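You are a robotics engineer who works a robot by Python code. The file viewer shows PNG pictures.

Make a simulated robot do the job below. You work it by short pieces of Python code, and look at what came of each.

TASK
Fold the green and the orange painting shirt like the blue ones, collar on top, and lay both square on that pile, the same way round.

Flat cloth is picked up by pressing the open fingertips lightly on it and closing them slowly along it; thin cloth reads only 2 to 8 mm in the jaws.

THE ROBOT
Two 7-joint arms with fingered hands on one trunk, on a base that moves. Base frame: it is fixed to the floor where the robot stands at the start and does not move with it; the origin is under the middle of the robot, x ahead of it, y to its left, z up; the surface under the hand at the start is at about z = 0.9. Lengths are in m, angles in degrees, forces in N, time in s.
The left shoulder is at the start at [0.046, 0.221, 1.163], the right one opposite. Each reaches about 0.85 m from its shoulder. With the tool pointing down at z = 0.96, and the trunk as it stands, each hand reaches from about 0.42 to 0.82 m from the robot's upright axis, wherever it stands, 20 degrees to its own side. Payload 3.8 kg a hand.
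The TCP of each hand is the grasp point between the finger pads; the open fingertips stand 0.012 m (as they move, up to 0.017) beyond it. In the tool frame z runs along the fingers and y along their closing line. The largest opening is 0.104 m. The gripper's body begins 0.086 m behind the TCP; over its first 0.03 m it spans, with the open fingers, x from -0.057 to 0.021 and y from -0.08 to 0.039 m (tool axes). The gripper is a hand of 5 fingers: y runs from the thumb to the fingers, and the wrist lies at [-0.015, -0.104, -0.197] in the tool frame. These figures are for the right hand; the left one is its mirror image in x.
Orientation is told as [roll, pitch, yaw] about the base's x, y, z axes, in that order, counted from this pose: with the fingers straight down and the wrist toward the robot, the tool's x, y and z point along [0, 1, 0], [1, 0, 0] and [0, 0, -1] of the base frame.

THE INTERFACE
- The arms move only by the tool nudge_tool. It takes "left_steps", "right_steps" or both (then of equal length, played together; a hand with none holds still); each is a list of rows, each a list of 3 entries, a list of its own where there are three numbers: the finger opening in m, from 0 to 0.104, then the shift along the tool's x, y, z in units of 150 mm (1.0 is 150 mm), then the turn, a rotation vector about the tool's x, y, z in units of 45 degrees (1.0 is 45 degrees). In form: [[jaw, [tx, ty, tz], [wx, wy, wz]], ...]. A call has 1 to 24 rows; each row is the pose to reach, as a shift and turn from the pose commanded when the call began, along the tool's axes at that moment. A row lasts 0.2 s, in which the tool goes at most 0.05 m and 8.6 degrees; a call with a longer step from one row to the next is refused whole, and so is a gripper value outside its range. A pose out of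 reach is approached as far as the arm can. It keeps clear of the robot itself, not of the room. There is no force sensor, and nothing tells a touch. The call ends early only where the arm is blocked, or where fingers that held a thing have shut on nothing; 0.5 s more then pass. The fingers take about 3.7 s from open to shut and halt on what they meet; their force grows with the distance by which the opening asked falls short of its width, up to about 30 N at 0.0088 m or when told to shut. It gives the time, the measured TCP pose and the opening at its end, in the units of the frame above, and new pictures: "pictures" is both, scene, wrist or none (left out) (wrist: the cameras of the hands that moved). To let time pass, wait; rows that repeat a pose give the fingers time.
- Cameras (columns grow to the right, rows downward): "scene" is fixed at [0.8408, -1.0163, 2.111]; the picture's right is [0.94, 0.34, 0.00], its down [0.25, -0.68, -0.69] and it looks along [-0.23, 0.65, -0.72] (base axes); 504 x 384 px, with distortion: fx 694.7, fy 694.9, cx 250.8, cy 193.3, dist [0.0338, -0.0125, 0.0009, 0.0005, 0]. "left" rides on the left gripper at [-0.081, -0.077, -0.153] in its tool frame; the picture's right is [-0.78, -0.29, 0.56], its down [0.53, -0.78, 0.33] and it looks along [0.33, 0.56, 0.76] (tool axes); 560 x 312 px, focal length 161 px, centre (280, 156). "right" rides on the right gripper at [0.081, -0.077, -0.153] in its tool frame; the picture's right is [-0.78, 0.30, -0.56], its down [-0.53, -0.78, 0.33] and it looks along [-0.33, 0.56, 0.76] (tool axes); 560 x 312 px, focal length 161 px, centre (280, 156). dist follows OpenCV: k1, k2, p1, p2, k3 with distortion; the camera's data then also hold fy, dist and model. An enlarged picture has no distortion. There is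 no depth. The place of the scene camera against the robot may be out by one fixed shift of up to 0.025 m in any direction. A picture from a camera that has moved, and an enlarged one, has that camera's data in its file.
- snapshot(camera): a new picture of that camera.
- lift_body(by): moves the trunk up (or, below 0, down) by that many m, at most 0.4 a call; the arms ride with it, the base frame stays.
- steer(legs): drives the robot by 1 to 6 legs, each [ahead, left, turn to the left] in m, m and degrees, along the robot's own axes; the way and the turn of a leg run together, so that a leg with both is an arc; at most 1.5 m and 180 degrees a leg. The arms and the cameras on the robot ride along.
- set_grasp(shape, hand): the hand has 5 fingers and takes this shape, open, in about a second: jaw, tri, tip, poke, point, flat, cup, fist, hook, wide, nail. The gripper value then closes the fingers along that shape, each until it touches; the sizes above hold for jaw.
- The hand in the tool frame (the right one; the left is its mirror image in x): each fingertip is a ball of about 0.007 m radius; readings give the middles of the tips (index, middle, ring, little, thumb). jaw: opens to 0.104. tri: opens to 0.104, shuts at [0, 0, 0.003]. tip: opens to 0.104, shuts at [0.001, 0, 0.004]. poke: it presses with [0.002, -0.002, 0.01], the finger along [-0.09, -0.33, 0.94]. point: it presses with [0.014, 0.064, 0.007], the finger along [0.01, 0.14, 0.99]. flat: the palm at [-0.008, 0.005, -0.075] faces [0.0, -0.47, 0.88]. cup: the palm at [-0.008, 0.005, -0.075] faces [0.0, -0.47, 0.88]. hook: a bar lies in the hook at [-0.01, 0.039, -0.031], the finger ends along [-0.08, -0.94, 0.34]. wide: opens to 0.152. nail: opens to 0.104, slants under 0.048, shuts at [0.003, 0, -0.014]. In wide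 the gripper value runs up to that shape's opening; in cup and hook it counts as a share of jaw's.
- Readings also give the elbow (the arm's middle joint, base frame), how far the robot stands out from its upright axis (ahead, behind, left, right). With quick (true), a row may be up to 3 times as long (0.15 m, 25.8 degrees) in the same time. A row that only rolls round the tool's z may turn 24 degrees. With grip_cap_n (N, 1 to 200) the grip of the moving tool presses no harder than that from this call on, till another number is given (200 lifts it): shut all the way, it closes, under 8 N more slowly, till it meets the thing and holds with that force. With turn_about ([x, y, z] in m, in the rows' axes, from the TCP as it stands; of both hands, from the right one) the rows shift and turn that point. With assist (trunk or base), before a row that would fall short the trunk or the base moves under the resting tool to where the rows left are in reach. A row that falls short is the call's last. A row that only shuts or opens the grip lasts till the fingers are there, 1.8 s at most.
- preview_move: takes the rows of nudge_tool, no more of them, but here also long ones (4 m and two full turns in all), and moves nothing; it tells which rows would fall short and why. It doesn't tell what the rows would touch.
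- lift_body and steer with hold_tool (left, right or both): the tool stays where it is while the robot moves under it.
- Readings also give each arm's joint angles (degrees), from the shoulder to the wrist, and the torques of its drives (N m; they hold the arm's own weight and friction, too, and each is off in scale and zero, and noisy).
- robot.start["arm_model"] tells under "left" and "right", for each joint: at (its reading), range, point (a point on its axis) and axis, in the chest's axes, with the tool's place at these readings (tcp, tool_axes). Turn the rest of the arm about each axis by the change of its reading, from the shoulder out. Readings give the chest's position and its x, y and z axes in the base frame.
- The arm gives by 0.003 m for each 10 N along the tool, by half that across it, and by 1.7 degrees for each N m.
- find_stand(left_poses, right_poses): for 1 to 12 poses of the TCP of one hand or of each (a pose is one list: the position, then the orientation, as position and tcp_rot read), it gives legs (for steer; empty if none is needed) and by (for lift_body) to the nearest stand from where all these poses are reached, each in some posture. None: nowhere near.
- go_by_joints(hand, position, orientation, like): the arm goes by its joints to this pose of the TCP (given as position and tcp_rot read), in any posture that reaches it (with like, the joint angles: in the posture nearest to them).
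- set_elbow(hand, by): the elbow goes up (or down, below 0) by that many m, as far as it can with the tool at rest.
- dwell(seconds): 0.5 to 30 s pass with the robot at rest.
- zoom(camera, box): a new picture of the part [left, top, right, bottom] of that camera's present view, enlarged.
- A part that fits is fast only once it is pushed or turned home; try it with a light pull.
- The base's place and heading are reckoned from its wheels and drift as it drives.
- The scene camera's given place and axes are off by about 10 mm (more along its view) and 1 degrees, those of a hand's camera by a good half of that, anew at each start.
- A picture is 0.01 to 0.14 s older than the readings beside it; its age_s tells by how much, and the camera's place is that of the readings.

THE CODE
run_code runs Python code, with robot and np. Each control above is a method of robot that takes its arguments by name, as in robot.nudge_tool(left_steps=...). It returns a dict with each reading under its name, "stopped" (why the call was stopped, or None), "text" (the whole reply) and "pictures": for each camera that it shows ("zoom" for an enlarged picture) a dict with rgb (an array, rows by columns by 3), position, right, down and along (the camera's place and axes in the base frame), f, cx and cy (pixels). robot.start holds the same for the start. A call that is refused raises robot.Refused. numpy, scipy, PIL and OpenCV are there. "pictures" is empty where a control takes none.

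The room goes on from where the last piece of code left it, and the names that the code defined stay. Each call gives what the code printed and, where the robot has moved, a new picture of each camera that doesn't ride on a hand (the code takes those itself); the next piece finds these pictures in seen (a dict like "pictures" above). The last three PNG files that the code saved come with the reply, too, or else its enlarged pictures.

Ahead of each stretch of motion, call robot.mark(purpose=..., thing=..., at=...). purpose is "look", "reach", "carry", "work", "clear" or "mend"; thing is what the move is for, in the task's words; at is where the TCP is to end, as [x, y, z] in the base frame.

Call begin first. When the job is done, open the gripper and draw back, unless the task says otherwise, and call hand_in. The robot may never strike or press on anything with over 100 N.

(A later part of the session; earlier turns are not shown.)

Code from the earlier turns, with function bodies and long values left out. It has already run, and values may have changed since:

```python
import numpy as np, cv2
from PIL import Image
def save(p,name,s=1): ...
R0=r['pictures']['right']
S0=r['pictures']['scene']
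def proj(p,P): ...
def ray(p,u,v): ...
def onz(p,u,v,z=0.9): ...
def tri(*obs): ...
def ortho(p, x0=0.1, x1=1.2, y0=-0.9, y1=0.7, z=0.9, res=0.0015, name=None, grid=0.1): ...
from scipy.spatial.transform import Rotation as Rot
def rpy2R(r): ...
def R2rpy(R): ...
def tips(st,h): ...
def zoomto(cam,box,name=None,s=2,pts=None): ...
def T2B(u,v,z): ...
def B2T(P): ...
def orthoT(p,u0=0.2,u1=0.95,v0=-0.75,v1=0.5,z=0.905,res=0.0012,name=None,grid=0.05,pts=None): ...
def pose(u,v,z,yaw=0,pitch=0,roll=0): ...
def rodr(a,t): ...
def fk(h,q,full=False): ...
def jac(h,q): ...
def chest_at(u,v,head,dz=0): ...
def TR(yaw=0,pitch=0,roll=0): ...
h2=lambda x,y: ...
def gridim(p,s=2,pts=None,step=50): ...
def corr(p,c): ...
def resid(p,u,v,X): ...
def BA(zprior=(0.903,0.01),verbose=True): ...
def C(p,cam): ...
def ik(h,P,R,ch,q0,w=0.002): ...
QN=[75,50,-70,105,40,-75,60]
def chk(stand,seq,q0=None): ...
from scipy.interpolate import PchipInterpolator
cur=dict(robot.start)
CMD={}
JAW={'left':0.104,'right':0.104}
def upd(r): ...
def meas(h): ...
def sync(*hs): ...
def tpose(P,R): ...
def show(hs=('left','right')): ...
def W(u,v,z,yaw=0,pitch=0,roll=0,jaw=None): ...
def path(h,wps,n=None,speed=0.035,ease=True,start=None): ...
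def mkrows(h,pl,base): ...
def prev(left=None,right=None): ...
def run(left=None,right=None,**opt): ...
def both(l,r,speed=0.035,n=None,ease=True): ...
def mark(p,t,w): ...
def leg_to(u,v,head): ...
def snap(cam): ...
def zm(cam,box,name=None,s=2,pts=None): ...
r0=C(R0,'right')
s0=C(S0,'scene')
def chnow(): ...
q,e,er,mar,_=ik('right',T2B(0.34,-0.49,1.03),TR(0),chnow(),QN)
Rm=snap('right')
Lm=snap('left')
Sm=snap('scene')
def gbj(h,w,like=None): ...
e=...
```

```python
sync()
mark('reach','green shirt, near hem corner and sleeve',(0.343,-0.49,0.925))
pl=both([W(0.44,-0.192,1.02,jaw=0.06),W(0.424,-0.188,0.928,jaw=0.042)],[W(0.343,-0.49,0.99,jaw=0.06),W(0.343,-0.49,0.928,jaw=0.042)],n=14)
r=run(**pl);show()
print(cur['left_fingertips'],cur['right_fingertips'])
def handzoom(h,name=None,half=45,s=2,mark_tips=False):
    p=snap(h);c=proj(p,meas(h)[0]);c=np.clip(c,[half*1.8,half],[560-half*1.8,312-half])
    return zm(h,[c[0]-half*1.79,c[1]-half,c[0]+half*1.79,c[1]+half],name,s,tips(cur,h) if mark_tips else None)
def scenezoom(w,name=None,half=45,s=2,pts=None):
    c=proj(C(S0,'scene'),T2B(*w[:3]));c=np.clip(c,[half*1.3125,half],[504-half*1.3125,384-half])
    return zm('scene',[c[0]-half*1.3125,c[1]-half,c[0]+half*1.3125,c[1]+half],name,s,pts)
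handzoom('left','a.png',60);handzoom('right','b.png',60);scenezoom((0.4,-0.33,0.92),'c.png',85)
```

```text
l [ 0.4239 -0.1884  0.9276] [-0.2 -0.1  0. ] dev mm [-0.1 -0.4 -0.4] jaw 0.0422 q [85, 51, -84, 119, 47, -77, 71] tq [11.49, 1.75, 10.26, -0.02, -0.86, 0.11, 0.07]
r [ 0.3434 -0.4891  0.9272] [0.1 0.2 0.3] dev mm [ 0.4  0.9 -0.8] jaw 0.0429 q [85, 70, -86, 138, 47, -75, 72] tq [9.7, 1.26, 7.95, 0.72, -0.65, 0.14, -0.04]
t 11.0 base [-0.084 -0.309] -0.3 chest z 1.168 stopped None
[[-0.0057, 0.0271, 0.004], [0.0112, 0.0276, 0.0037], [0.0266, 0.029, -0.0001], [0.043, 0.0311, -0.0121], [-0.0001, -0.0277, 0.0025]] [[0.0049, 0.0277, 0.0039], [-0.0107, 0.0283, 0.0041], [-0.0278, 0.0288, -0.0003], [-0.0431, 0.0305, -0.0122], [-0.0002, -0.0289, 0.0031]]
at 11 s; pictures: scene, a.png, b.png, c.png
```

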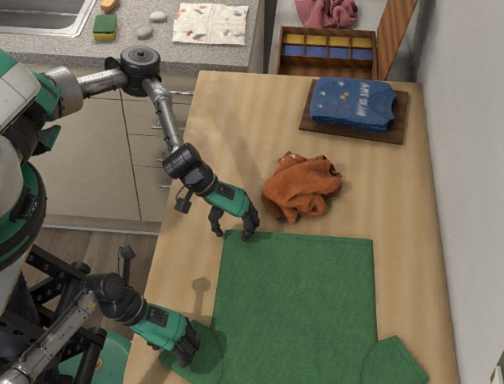

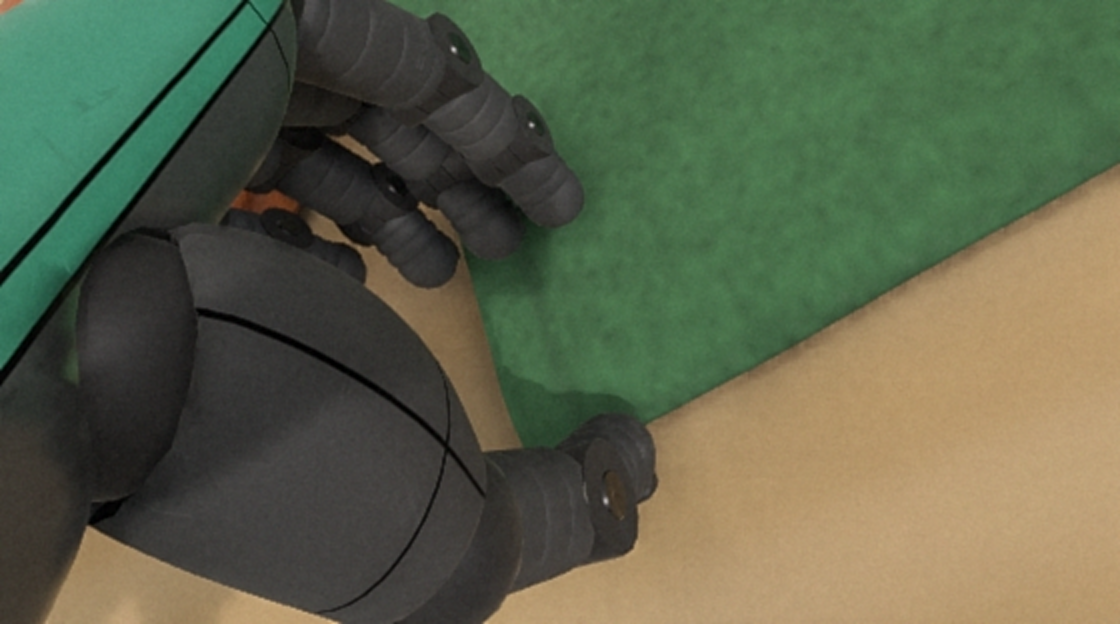

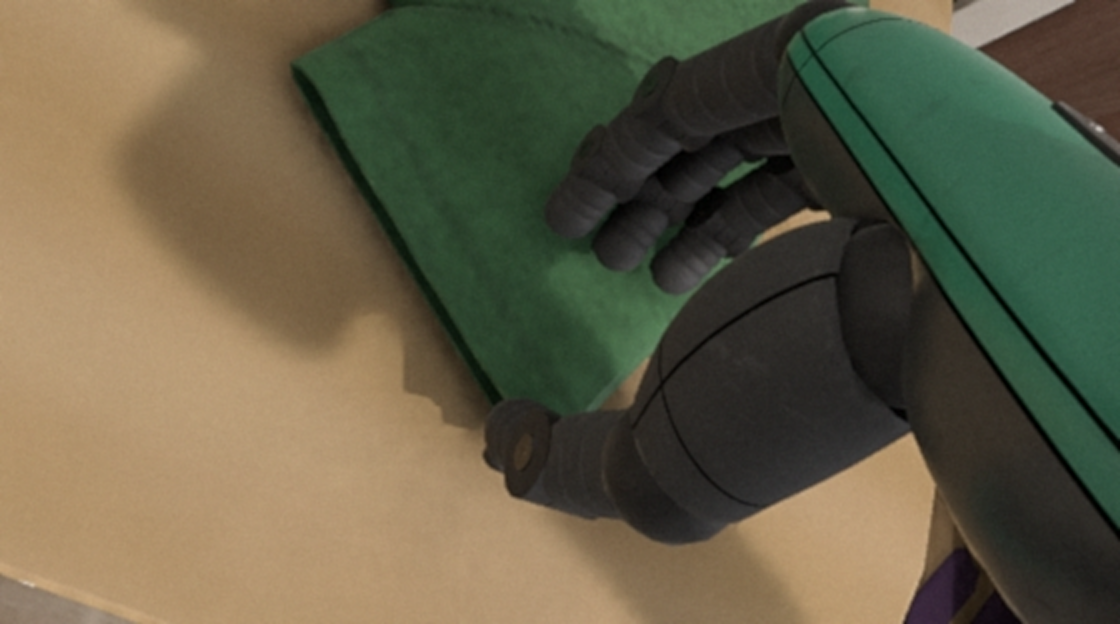

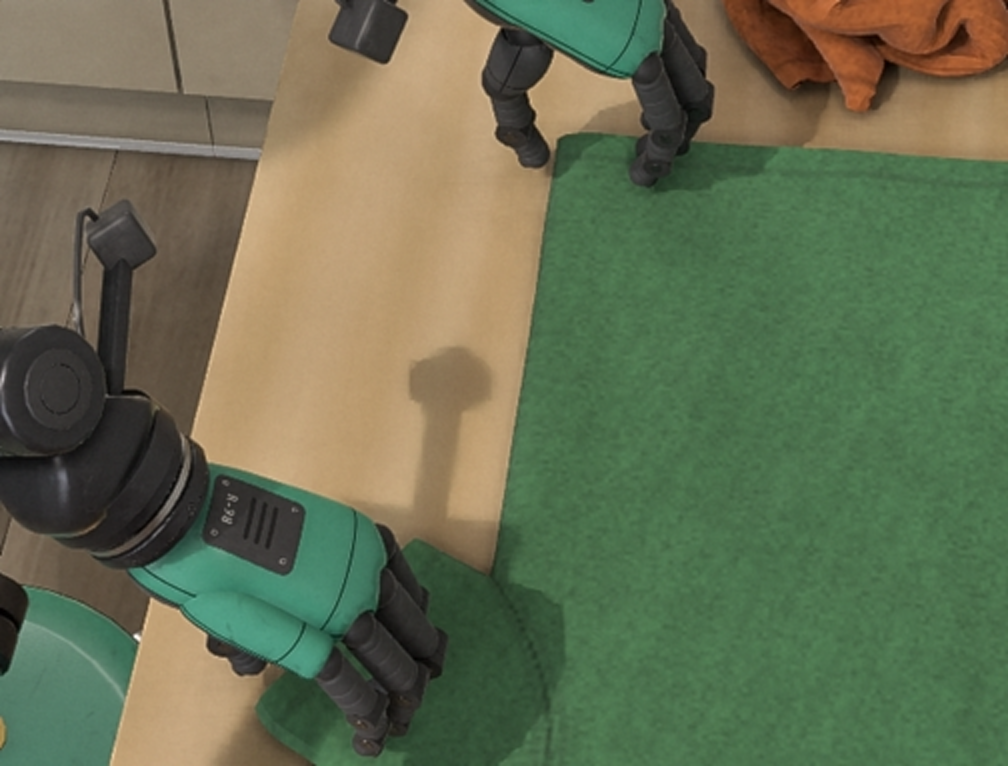

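```python
def touchinfo(h,ref):
    cp,cR=chnow();J=jac(h,cur[h+'_joint angles'])[0][:3]
    dt=np.array(cur[h+'_joint torques'])-ref
    F=-cR@np.linalg.lstsq(J.T,dt,rcond=None)[0]
    d=(meas(h)[0]-CMD[h][0])*1000
    return 'dz %.1f F %s tipz %s'%(d[2],B2T(F).round(1),tips(cur,h)[[0,1,4],2].round(4))
ref={h:np.array(cur[h+'_joint torques']) for h in('left','right')}
for z in(0.916,0.912):
    run(**both([W(0.424,-0.188,z)],[W(0.343,-0.49,z)],n=2))
    for h in ref: print(z,h,touchinfo(h,ref[h]),cur[h+'_grip_width'],cur[h+'_joint torques'])
```

```text
0.916 left dz 1.6 F [ 1.5 -1.8  1.6] tipz [0.9137 0.914  0.9146] 0.0414 [10.15, 2.86, 9.22, 0.05, -0.73, 0.11, 0.0]
0.916 right dz 0.1 F [ 1.2  0.1 -0. ] tipz [0.9121 0.9118 0.9131] 0.0429 [9.34, 1.34, 7.63, 1.16, -0.68, 0.13, 0.02]
0.912 left dz 4.5 F [ 1.3 -0.9  6.6] tipz [0.9128 0.9139 0.9132] 0.0422 [8.09, 2.4, 7.08, -0.17, -0.24, -0.17, 0.04]
0.912 right dz 3.2 F [4.3 0.9 3.7] tipz [0.9115 0.9124 0.9119] 0.0426 [7.49, 1.73, 5.06, 1.69, 0.11, -0.01, -0.02]
at 13 s; pictures: scene
```

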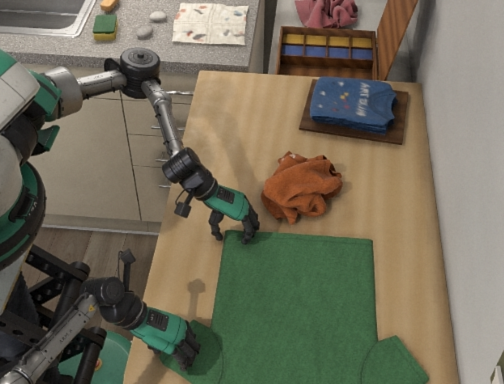

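```python
def closing(h,share=0.8,step=0.005,dz=0.0,hold=3):
    # share=+1: fingers stay, thumb travels; -1: thumb stays
    w=list(tpose(*CMD[h]));j0=JAW[h];y=B2T(CMD[h][1][:,1]);y[2]=0;y/=np.linalg.norm(y)
    n=int(np.ceil(j0/step));out=[]
    for i in range(1,n+1):
        j=j0*(1-i/n);s=share*(j0-max(j,0.004))/2
        out.append([w[0]+y[0]*s,w[1]+y[1]*s,w[2]+dz*i/n,*w[3:6],j if j>0.011 else 0.0])
    return out+[out[-1]]*hold
mark('work','green shirt, pinch near edge',(0.358,-0.49,0.913))
r=run(left=closing('left',dz=0.001),right=closing('right'));show()
print(cur['left_fingertips'],cur['right_fingertips'])
handzoom('left','a.png',50);handzoom('right','b.png',50);scenezoom((0.4,-0.33,0.92),'c.png',85)
```

```text
l [ 0.4386 -0.1896  0.9167] [-0.3 -0.4 -0.2] dev mm [-0.6 -1.6  3.7] jaw 0.0038 q [84, 49, -84, 115, 46, -75, 70] tq [9.16, 3.04, 7.43, -1.24, -0.6, -0.48, -0.08]
r [ 0.3574 -0.4888  0.9148] [0.2 0.1 0.4] dev mm [-0.8  1.2  2.8] jaw 0.0 q [83, 68, -86, 134, 46, -73, 72] tq [8.14, 2.2, 5.86, 0.69, -0.49, -0.13, -0.04]
t 15.9 base [-0.085 -0.309] -0.3 chest z 1.168 stopped None
[[-0.0058, 0.0101, 0.004], [0.011, 0.0089, 0.003], [0.0261, 0.0041, 0.0001], [0.0429, 0.0058, -0.012], [0.0005, 0.0012, -0.0011]] [[0.0067, 0.001, 0.0047], [-0.0116, -0.0019, 0.0033], [-0.0271, -0.0014, 0.0017], [-0.0416, 0.0023, -0.0124], [-0.0001, -0.0031, 0.0026]]
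at 16 s; pictures: scene, a.png, b.png, c.png
```

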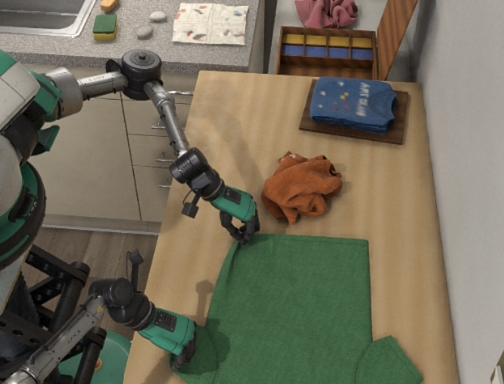

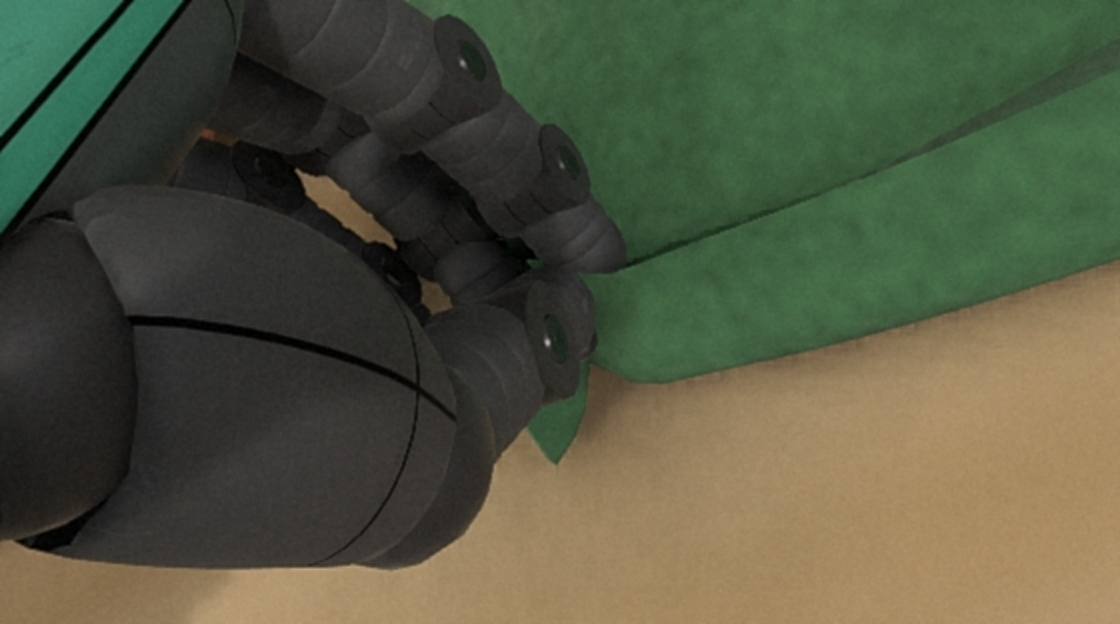

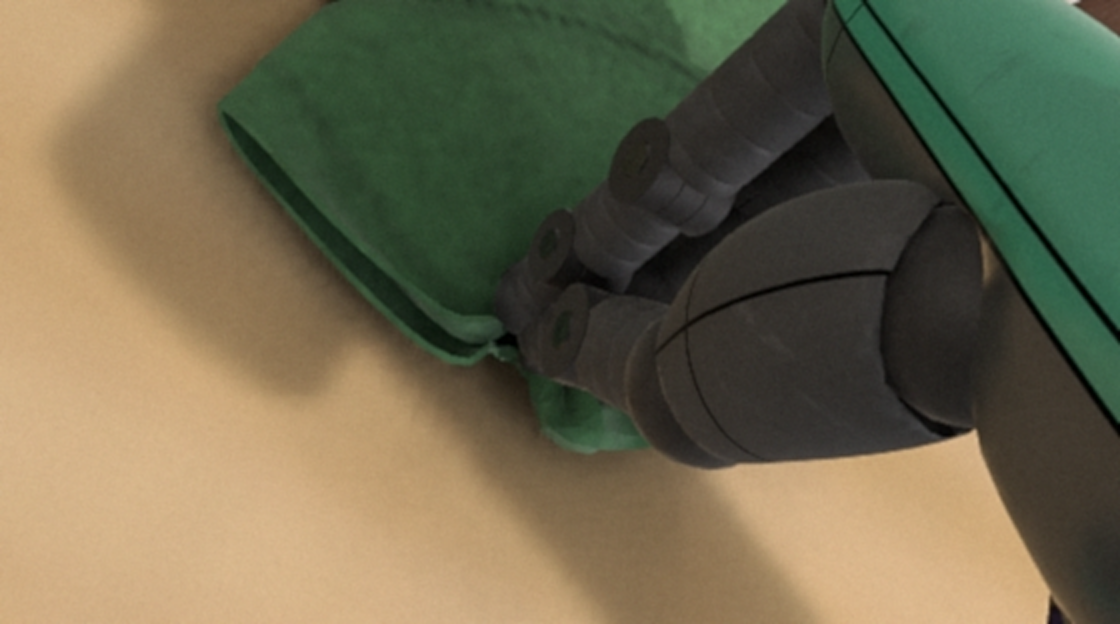

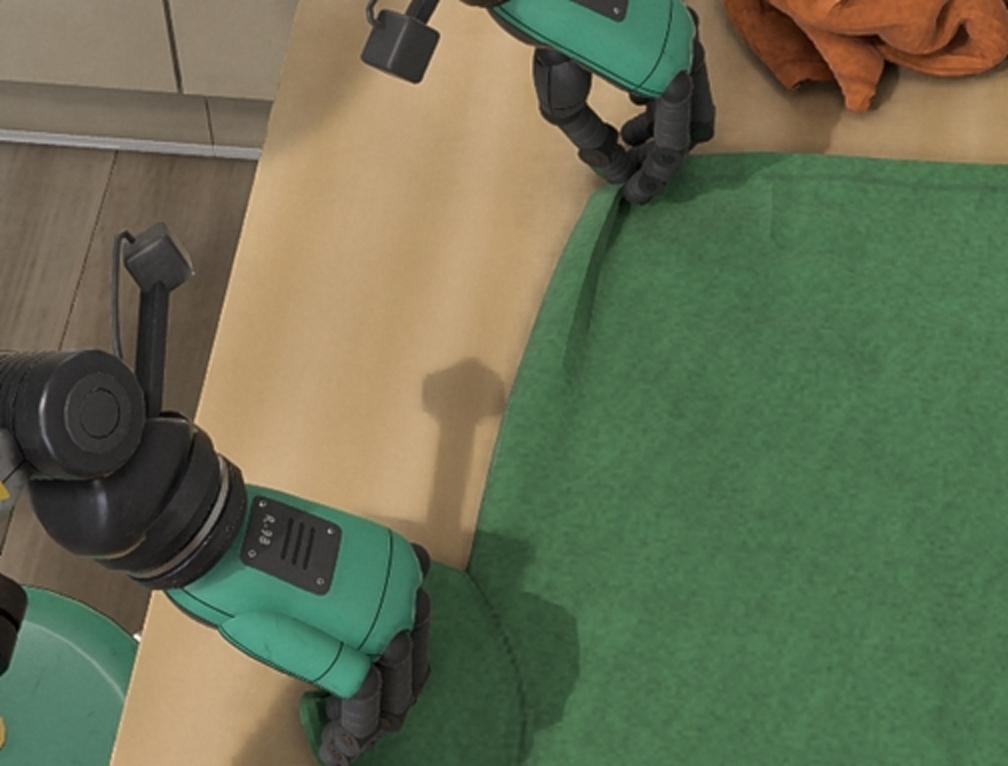

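```python
mark('work','green shirt, fold the near side in',(0.62,-0.49,0.93))
r=run(**both([W(0.445,-0.19,0.935),W(0.452,-0.19,0.945)],[W(0.368,-0.49,0.95),W(0.385,-0.49,0.975)],n=5));show()
print(cur['left_fingertips'],cur['right_fingertips'])
Sm=zm('scene',[130,170,440,384]);orthoT(Sm,u0=0.25,u1=0.9,v0=-0.65,v1=-0.05,z=0.906,res=0.0008,name='a.png')
a=handzoom('left',None,60);b=handzoom('right',None,60)
def stack(ps,name,s=2): Image.fromarray(np.vstack([cv2.resize(p['rgb'].astype(np.uint8),None,fx=s,fy=s,interpolation=cv2.INTER_CUBIC) for p in ps])).save(name)
stack([a,b],'b.png');scenezoom((0.4,-0.33,0.92),'c.png',85)
```

```text
l [ 0.4527 -0.1901  0.9447] [-0.2  0.   0. ] dev mm [ 0.7 -0.1 -0.3] jaw 0.0019 q [88, 48, -83, 112, 50, -77, 67] tq [12.31, 2.06, 10.34, -0.11, -0.95, 0.15, 0.08]
r [ 0.3853 -0.4886  0.9754] [0.2 0.3 0.3] dev mm [0.3 1.4 0.4] jaw 0.0 q [89, 65, -80, 129, 56, -78, 66] tq [11.18, 1.02, 8.05, 0.41, -0.78, 0.12, 0.03]
t 17.6 base [-0.084 -0.309] -0.3 chest z 1.1682 stopped None
[[-0.0058, 0.0101, 0.004], [0.0117, 0.008, 0.0031], [0.0268, 0.0025, 0.0], [0.0423, 0.0045, -0.011], [0.0005, 0.0012, -0.0011]] [[0.0067, 0.001, 0.0047], [-0.0129, 0.0004, 0.0038], [-0.0271, -0.0014, 0.0017], [-0.0416, 0.0023, -0.0124], [-0.0008, -0.0006, 0.0021]]
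at 18 s; pictures: scene, a.png, b.png, c.png
```

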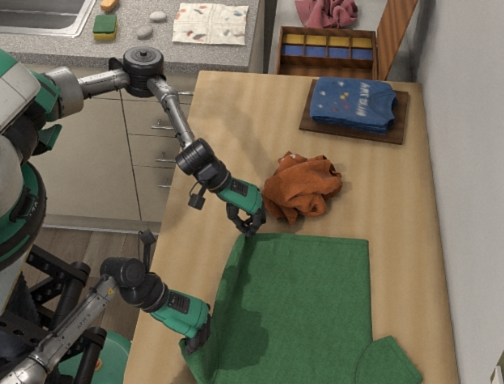

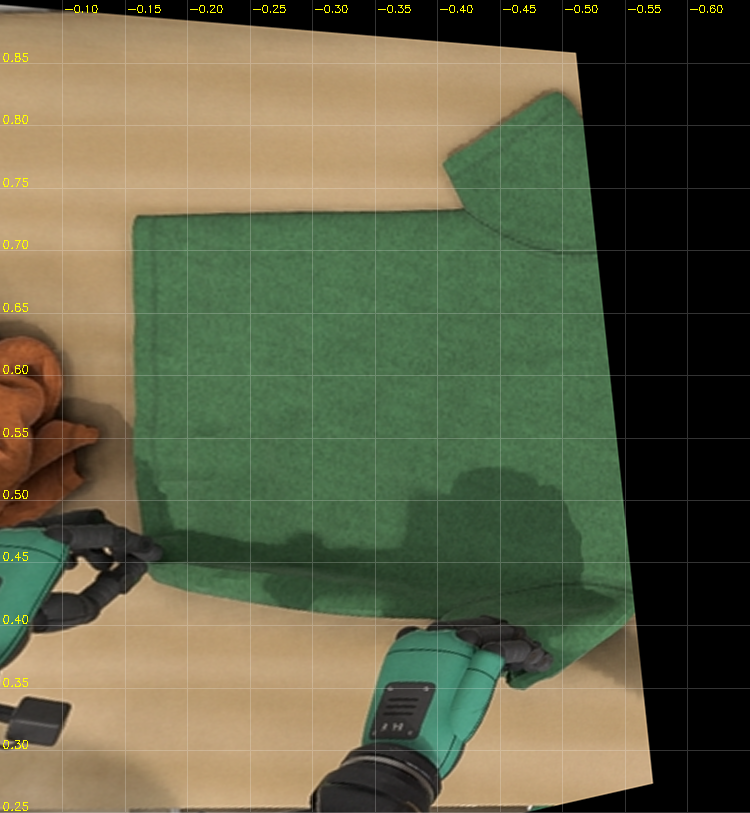

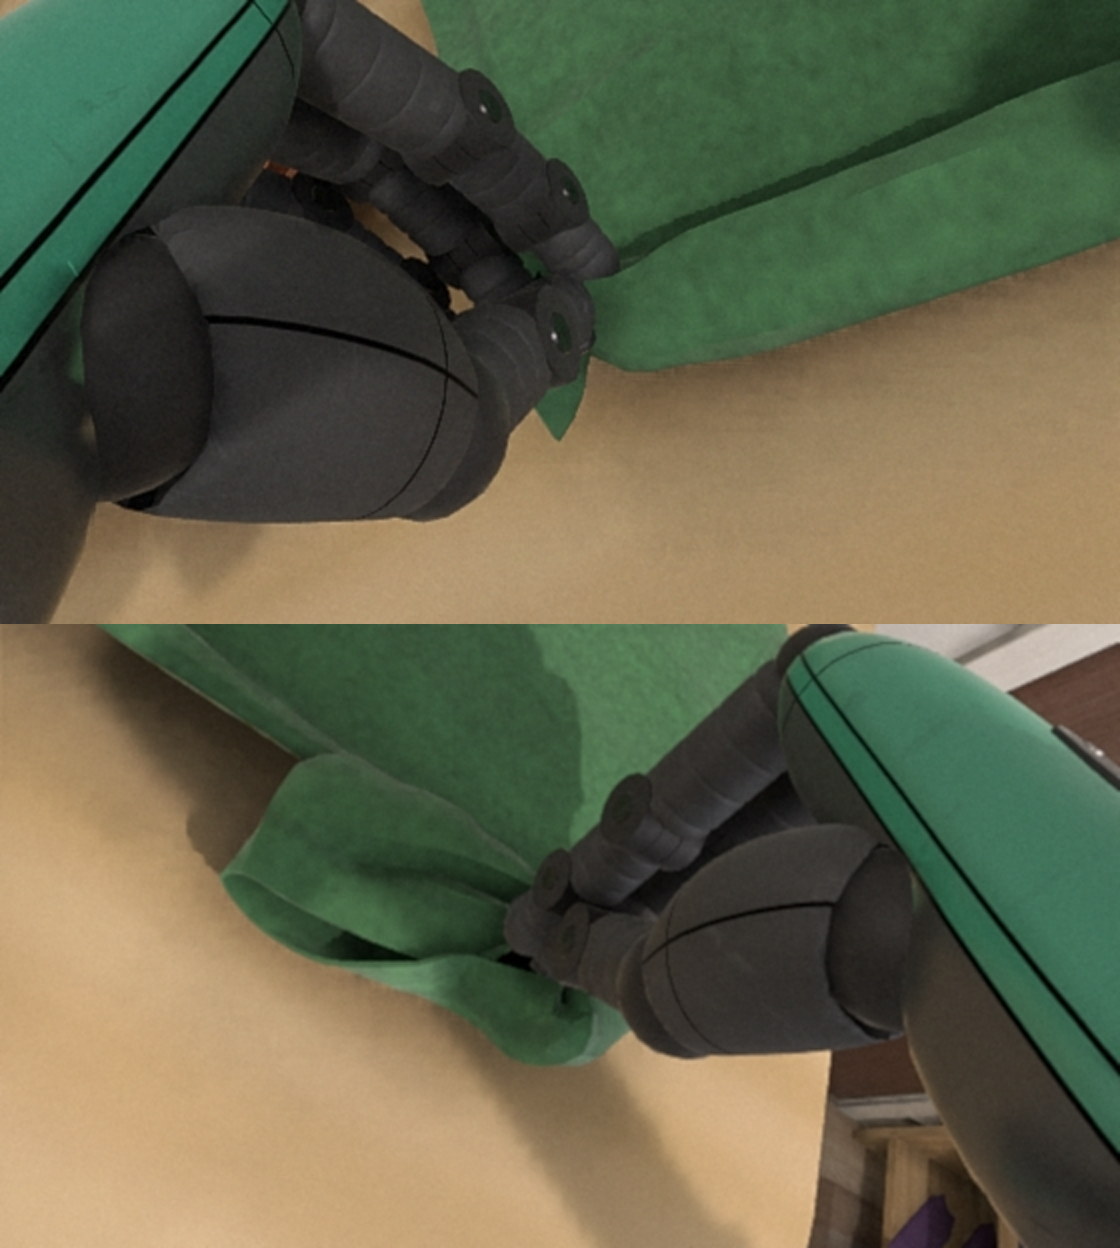

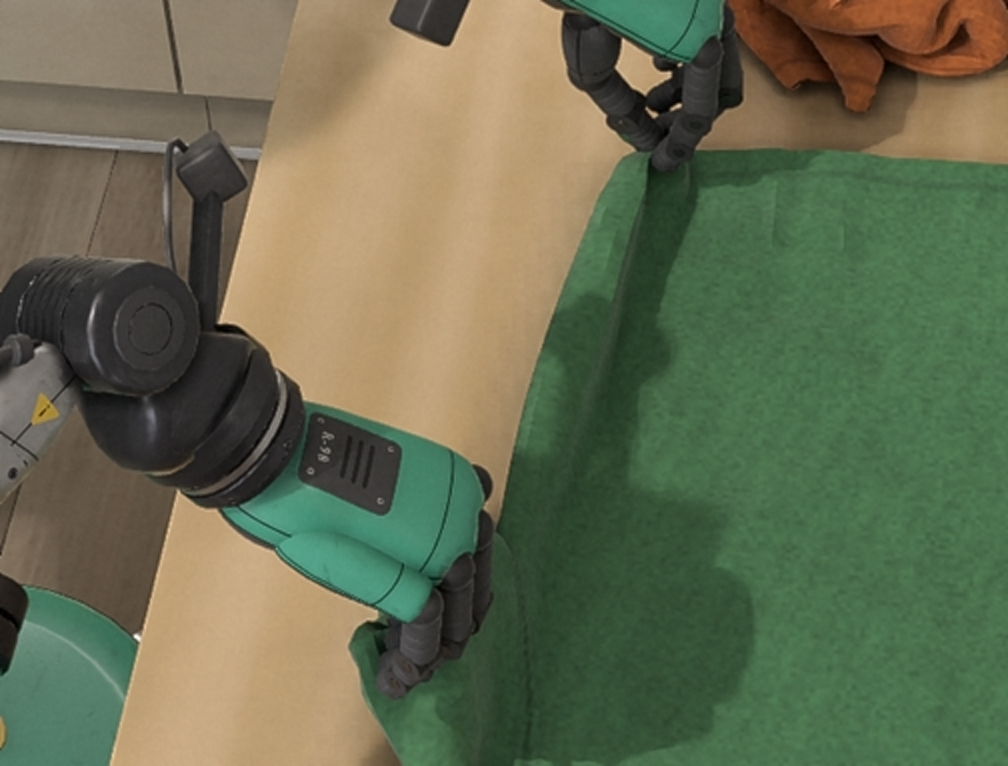

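```python
L=[W(0.462,-0.189,0.952),W(0.478,-0.188,0.955),W(0.497,-0.187,0.948),W(0.513,-0.187,0.932)]
R=[W(0.425,-0.49,1.012),W(0.485,-0.49,1.03),W(0.55,-0.49,1.005),W(0.607,-0.49,0.94)]
r=run(**both(L,R,n=14));show()
def look(u0=0.25,u1=0.9,v0=-0.65,v1=-0.05,z=0.91,hh=70):
    global Sm,La,Ra
    P=np.array([T2B(a,b,z) for a in(u0,u1) for b in(v0,v1)]);q=proj(C(S0,'scene'),P)
    lo=np.clip(q.min(0),0,[504,384]);hi=np.clip(q.max(0),0,[504,384])
    Sm=zm('scene',[*lo,*hi],'c.png');orthoT(Sm,u0=u0,u1=u1,v0=v0,v1=v1,z=z,res=0.0008,name='a.png')
    La=handzoom('left',None,hh);Ra=handzoom('right',None,hh);stack([La,Ra],'b.png')
look(0.35,0.85,-0.62,-0.1)
```

```text
l [ 0.5136 -0.188   0.9321] [-0.2 -0.1  0. ] dev mm [ 0.6 -1.   0.1] jaw 0.0019 q [87, 41, -83, 97, 51, -71, 60] tq [13.88, 2.62, 10.59, -0.05, -0.84, 0.17, 0.07]
r [ 0.6071 -0.4889  0.9395] [0.1 0.2 0.3] dev mm [ 0.1  1.1 -0.5] jaw 0.0 q [89, 34, -81, 70, 60, -62, 41] tq [18.58, 0.84, 8.48, 0.46, -0.59, 0.49, -0.05]
t 21.4 base [-0.084 -0.309] -0.3 chest z 1.1675 stopped None
at 21 s; pictures: scene, c.png, a.png, b.png
```

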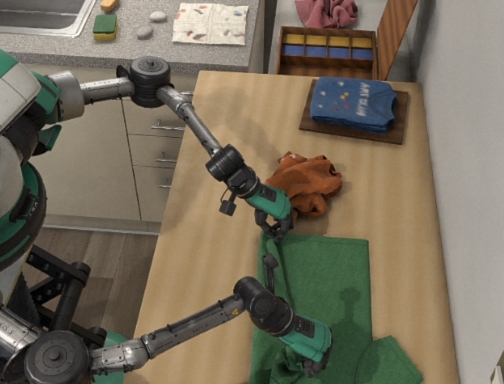

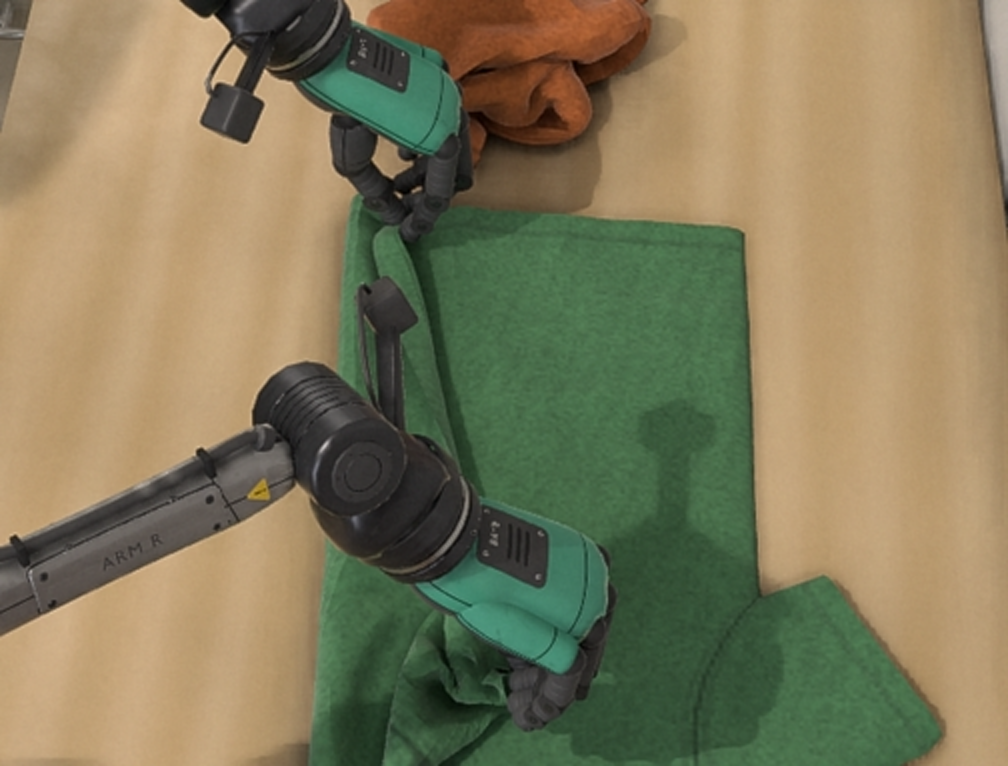

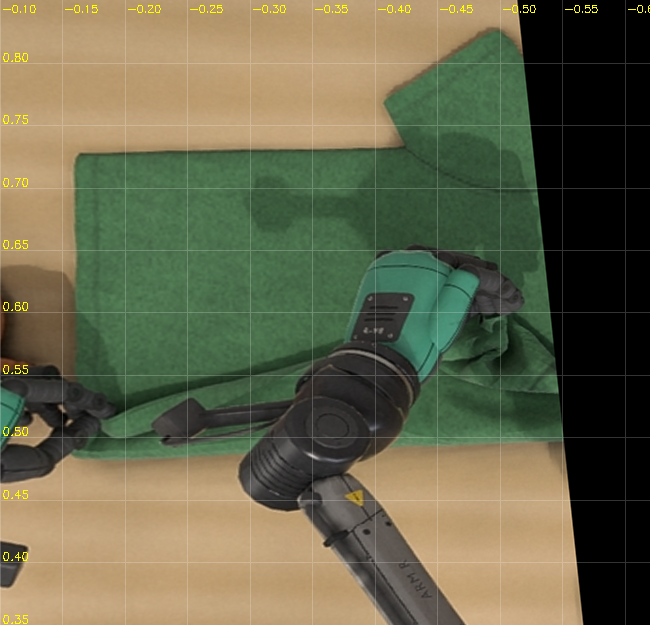

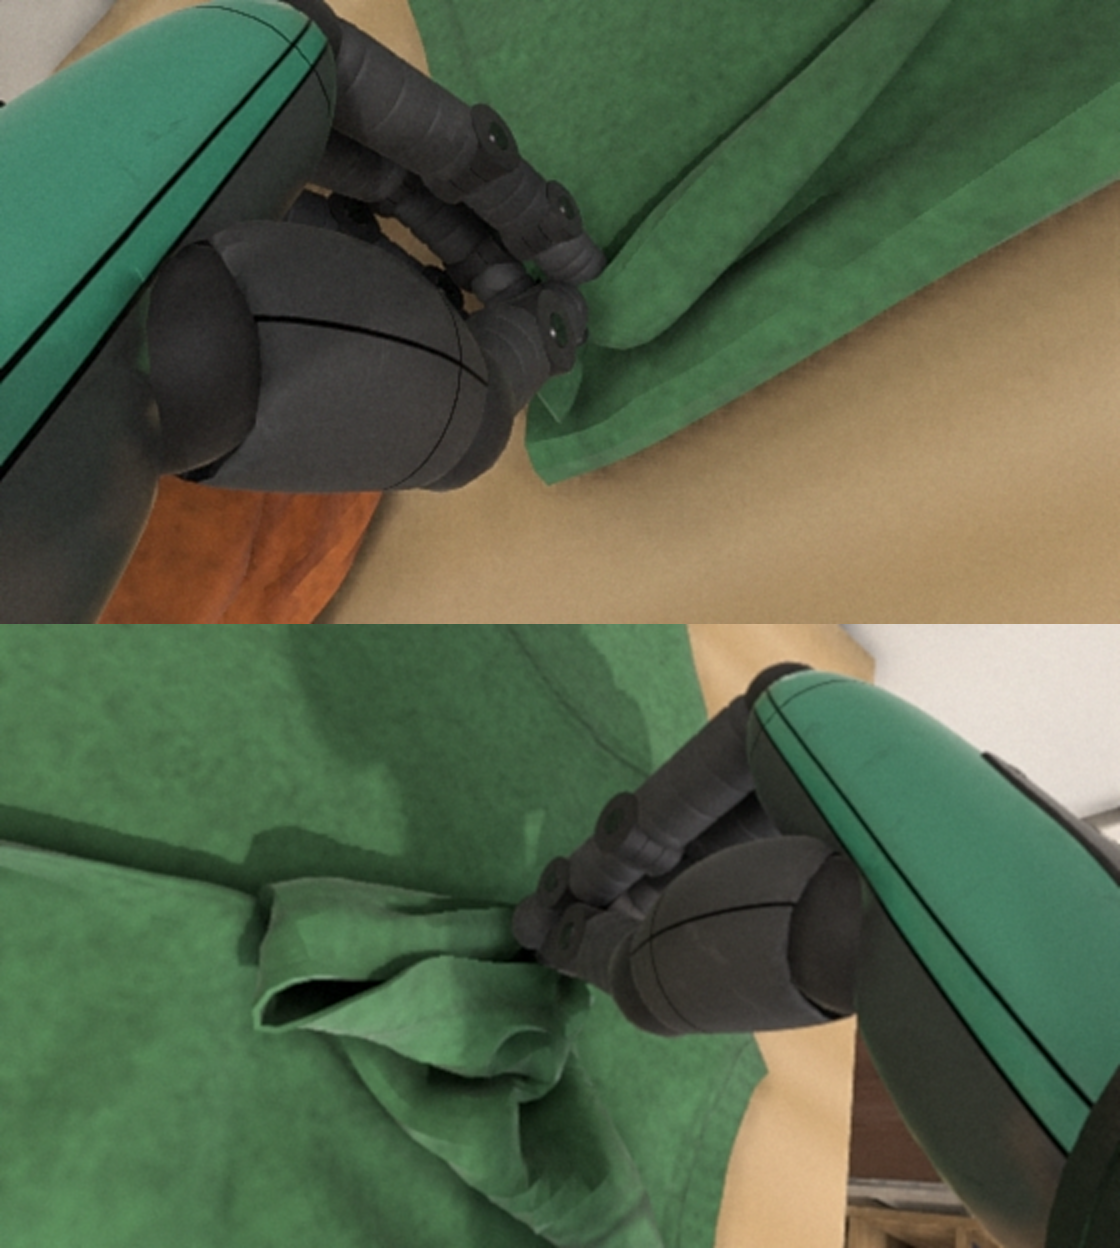

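```python
L=[W(0.497,-0.187,0.945),W(0.484,-0.187,0.948),W(0.488,-0.187,0.94),W(0.494,-0.187,0.932)]
R=[W(0.575,-0.49,0.975),W(0.535,-0.49,0.995),W(0.553,-0.49,0.97),W(0.574,-0.49,0.942)]
r=run(**both(L,R,n=10));show()
look(0.35,0.85,-0.62,-0.1)
```

```text
l [ 0.4942 -0.1874  0.9319] [-0.2  0.   0. ] dev mm [ 0.2 -0.4 -0.1] jaw 0.0019 q [87, 44, -84, 102, 50, -72, 63] tq [13.17, 2.56, 10.62, -0.06, -0.85, 0.21, 0.07]
r [ 0.5745 -0.4889  0.9415] [0.1 0.  0.3] dev mm [ 0.5  1.1 -0.5] jaw 0.0 q [90, 40, -83, 81, 58, -64, 47] tq [17.48, 1.09, 8.92, 1.16, -0.65, 0.38, 0.04]
t 24.0 base [-0.084 -0.309] -0.3 chest z 1.1682 stopped None
at 24 s; pictures: scene, c.png, a.png, b.png
```

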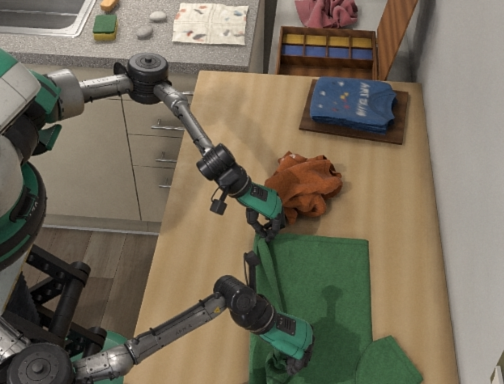

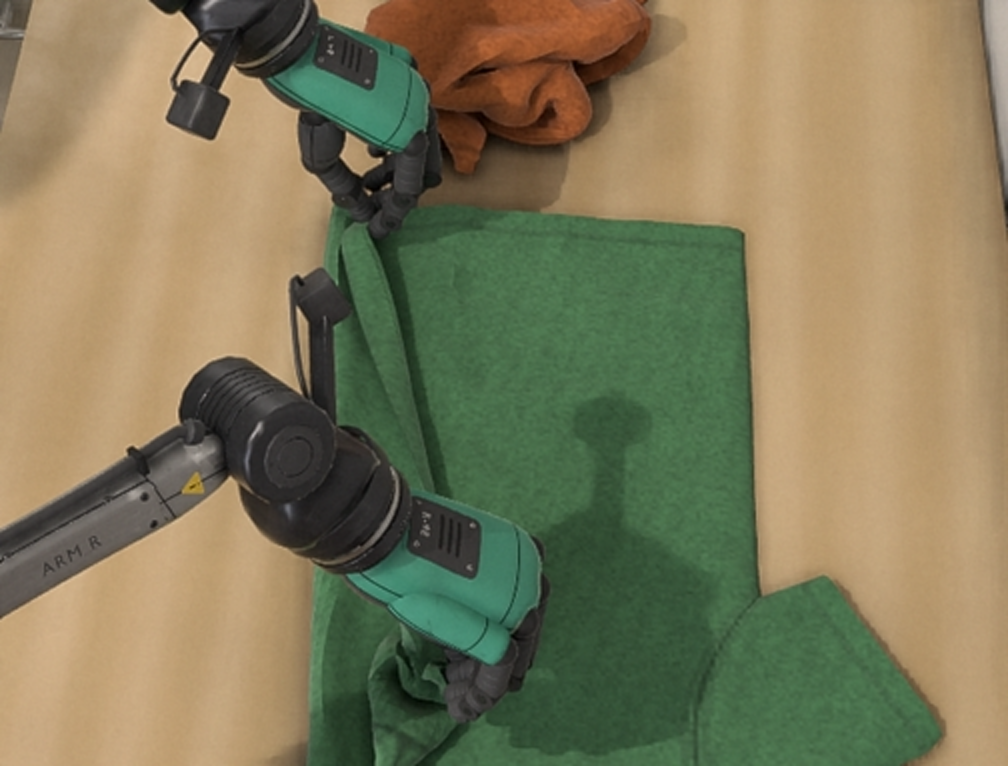

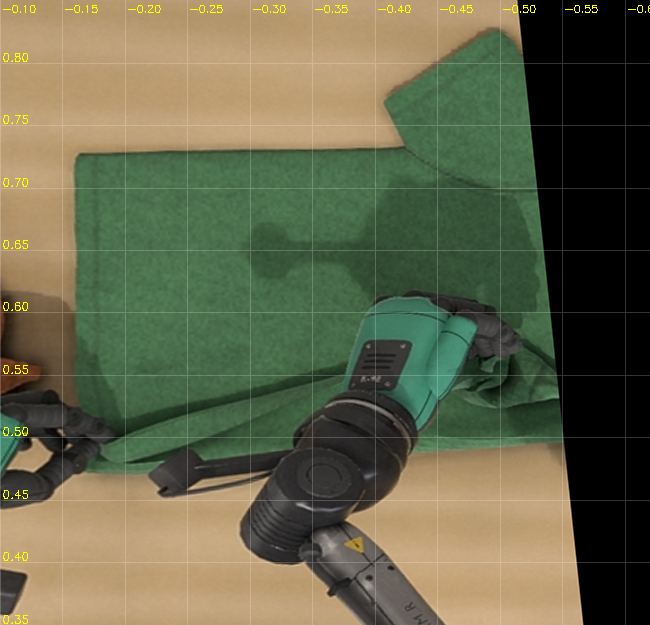

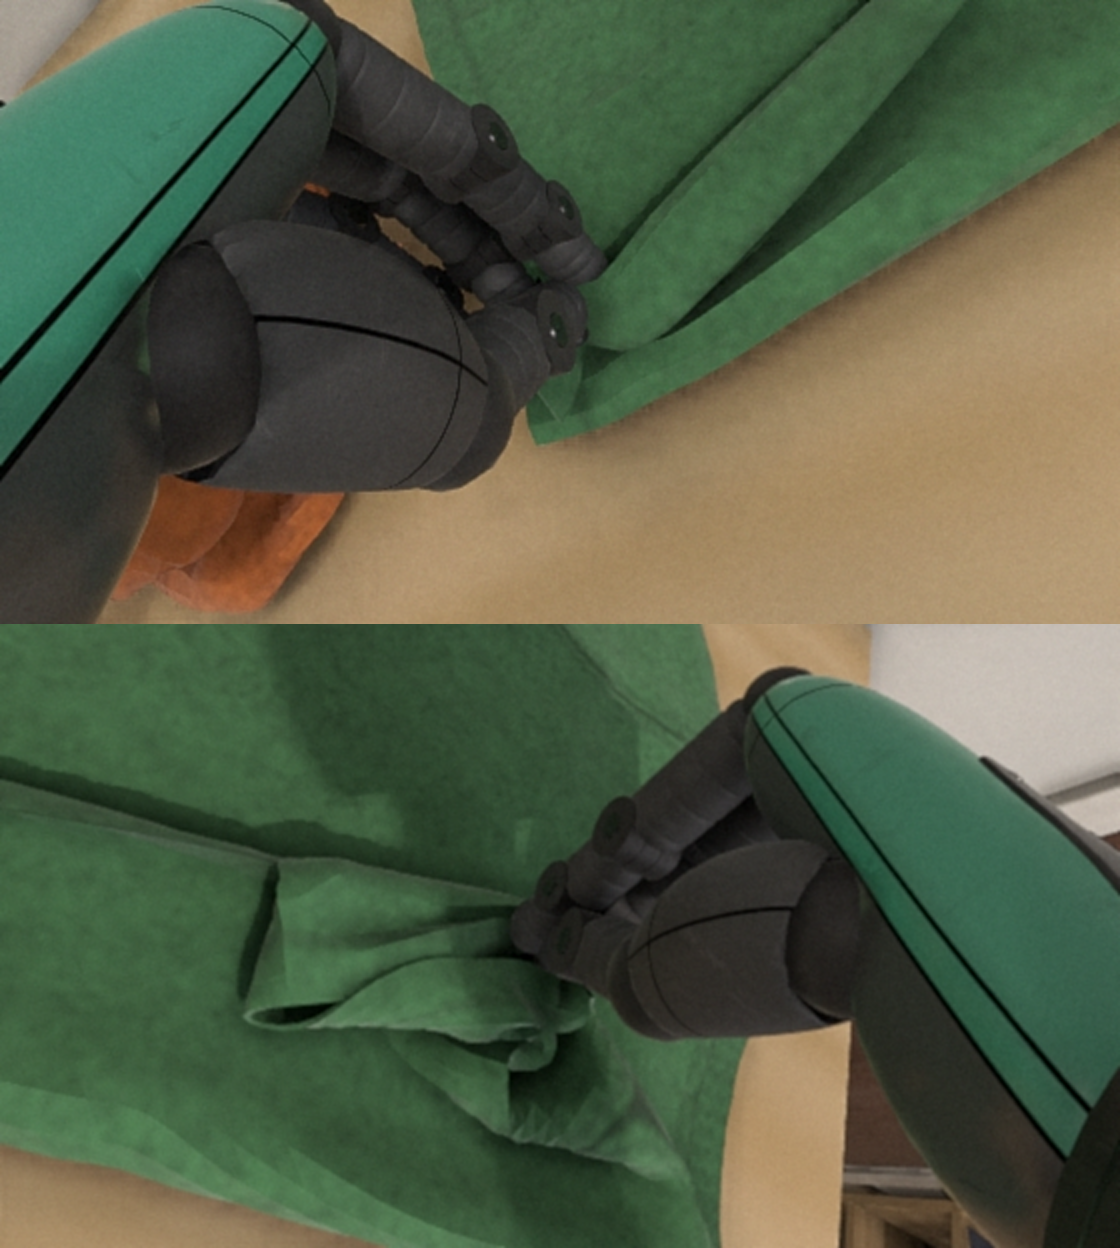

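```python
mark('mend','green shirt, near fold at the shoulder',(0.572,-0.49,0.94))
R=[W(0.53,-0.49,0.985),W(0.47,-0.49,1.0),W(0.41,-0.49,0.975)]
r=run(right=path('right',R,n=9))
R=[W(0.45,-0.49,0.985),W(0.49,-0.49,0.988),W(0.535,-0.49,0.972),W(0.568,-0.49,0.94)]
r=run(right=path('right',R,n=10));show()
look(0.35,0.85,-0.62,-0.1)
Rm=snap('right');orthoT(Rm,u0=0.35,u1=0.85,v0=-0.66,v1=-0.2,z=0.91,res=0.0008,name='d.png')
```

```text
l [ 0.4942 -0.1875  0.9321] [-0.2 -0.1  0. ] dev mm [ 0.2 -0.5  0.1] jaw 0.0019 q [87, 44, -83, 102, 51, -72, 63] tq [13.24, 1.99, 10.61, -0.42, -0.83, 0.16, 0.03]
r [ 0.5686 -0.489   0.9392] [0.1 0.  0.3] dev mm [ 0.6  1.  -0.8] jaw 0.0 q [90, 41, -83, 83, 58, -64, 48] tq [17.16, 1.46, 8.78, 0.67, -0.67, 0.4, 0.0]
t 29.0 base [-0.084 -0.309] -0.3 chest z 1.1672 stopped None
at 29 s; pictures: scene, a.png, b.png, d.png
```

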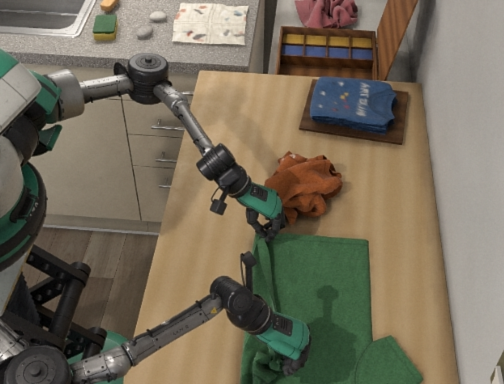

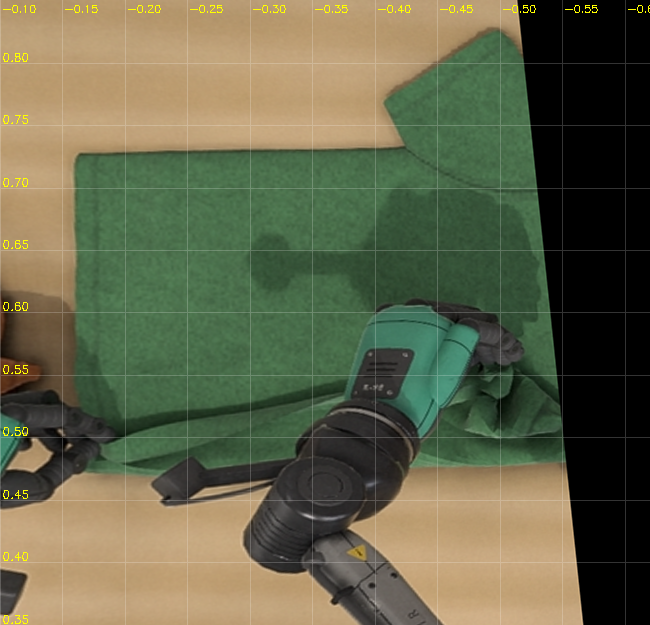

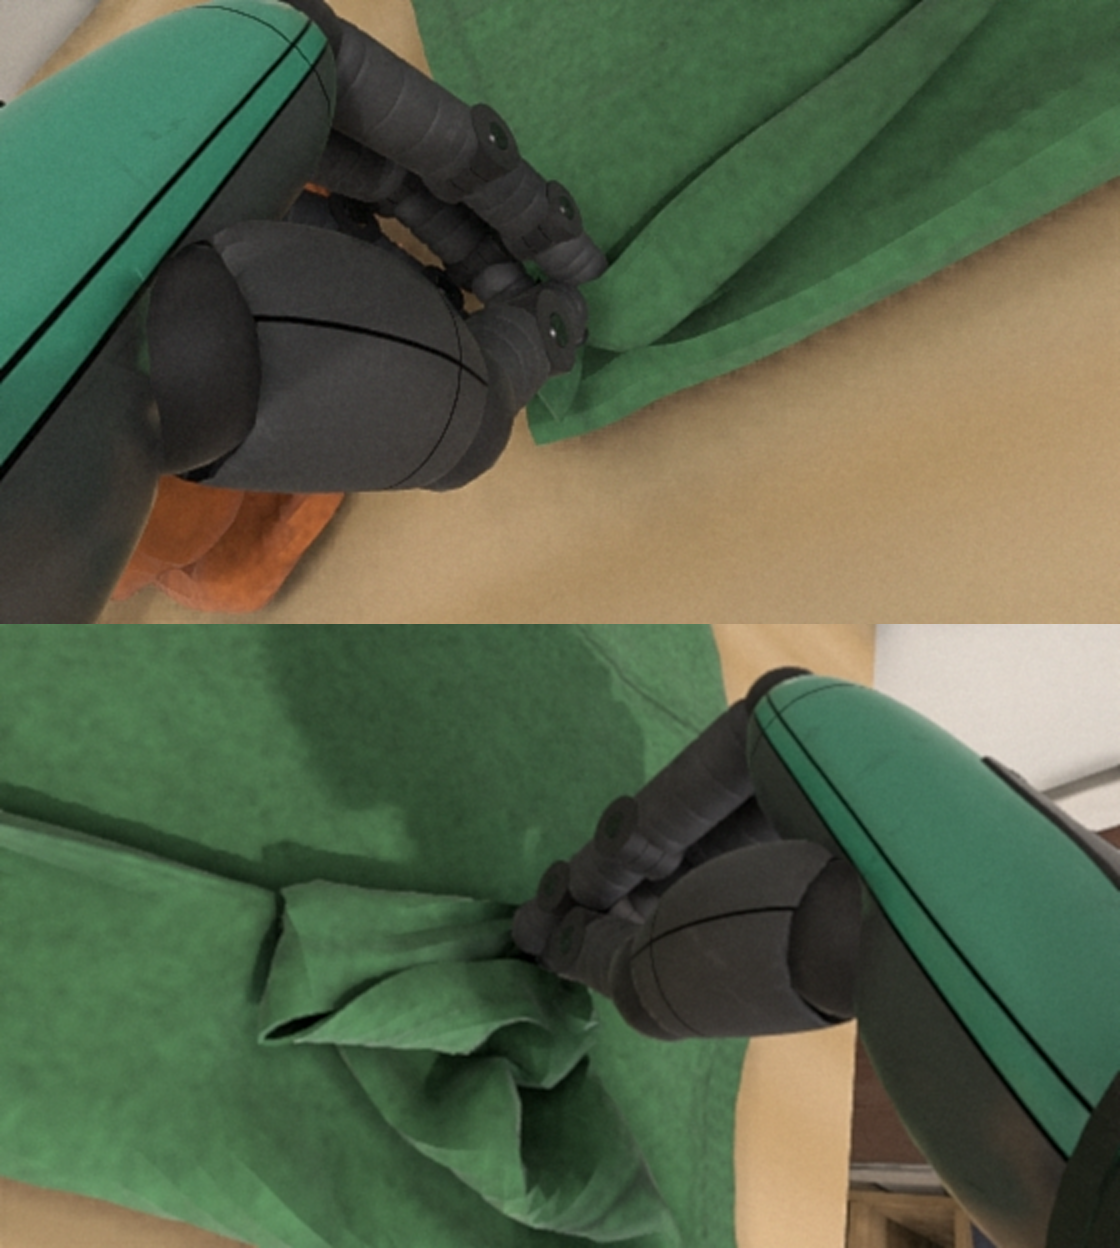

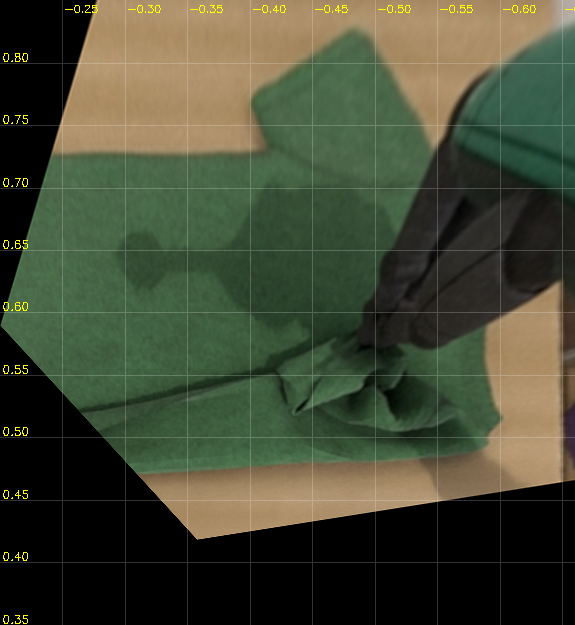

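```python
mark('clear','green shirt, near side',(0.63,-0.49,0.97))
L=[W(0.502,-0.187,0.932,jaw=0.016),W(0.509,-0.187,0.932,jaw=0.024),W(0.516,-0.187,0.932,jaw=0.03),W(0.524,-0.187,0.932,jaw=0.036),W(0.532,-0.187,0.932,jaw=0.04)]
R=[W(0.576,-0.49,0.94,jaw=0.016),W(0.583,-0.49,0.94,jaw=0.024),W(0.59,-0.49,0.94,jaw=0.03),W(0.597,-0.49,0.94,jaw=0.036),W(0.604,-0.49,0.94,jaw=0.04)]
L=[W(0.494,-0.187,0.932,jaw=0.012)]+L;R=[W(0.568,-0.49,0.94,jaw=0.012)]+R
r=run(left=L,right=R);show()
look(0.35,0.85,-0.62,-0.1,hh=55)
```

```text
l [ 0.5321 -0.1876  0.9324] [-0.2  0.  -0.1] dev mm [ 0.1 -0.6  0.4] jaw 0.0384 q [87, 39, -82, 92, 52, -70, 58] tq [14.15, 2.31, 10.52, 0.18, -0.87, 0.35, 0.09]
r [ 0.6049 -0.489   0.94  ] [0.1 0.  0.3] dev mm [0.9 1.  0. ] jaw 0.0384 q [90, 35, -82, 71, 60, -62, 42] tq [17.92, 1.11, 8.26, 1.08, -0.57, 0.53, 0.02]
t 31.7 base [-0.084 -0.309] -0.3 chest z 1.1672 stopped None
at 32 s; pictures: scene, c.png, a.png, b.png
```

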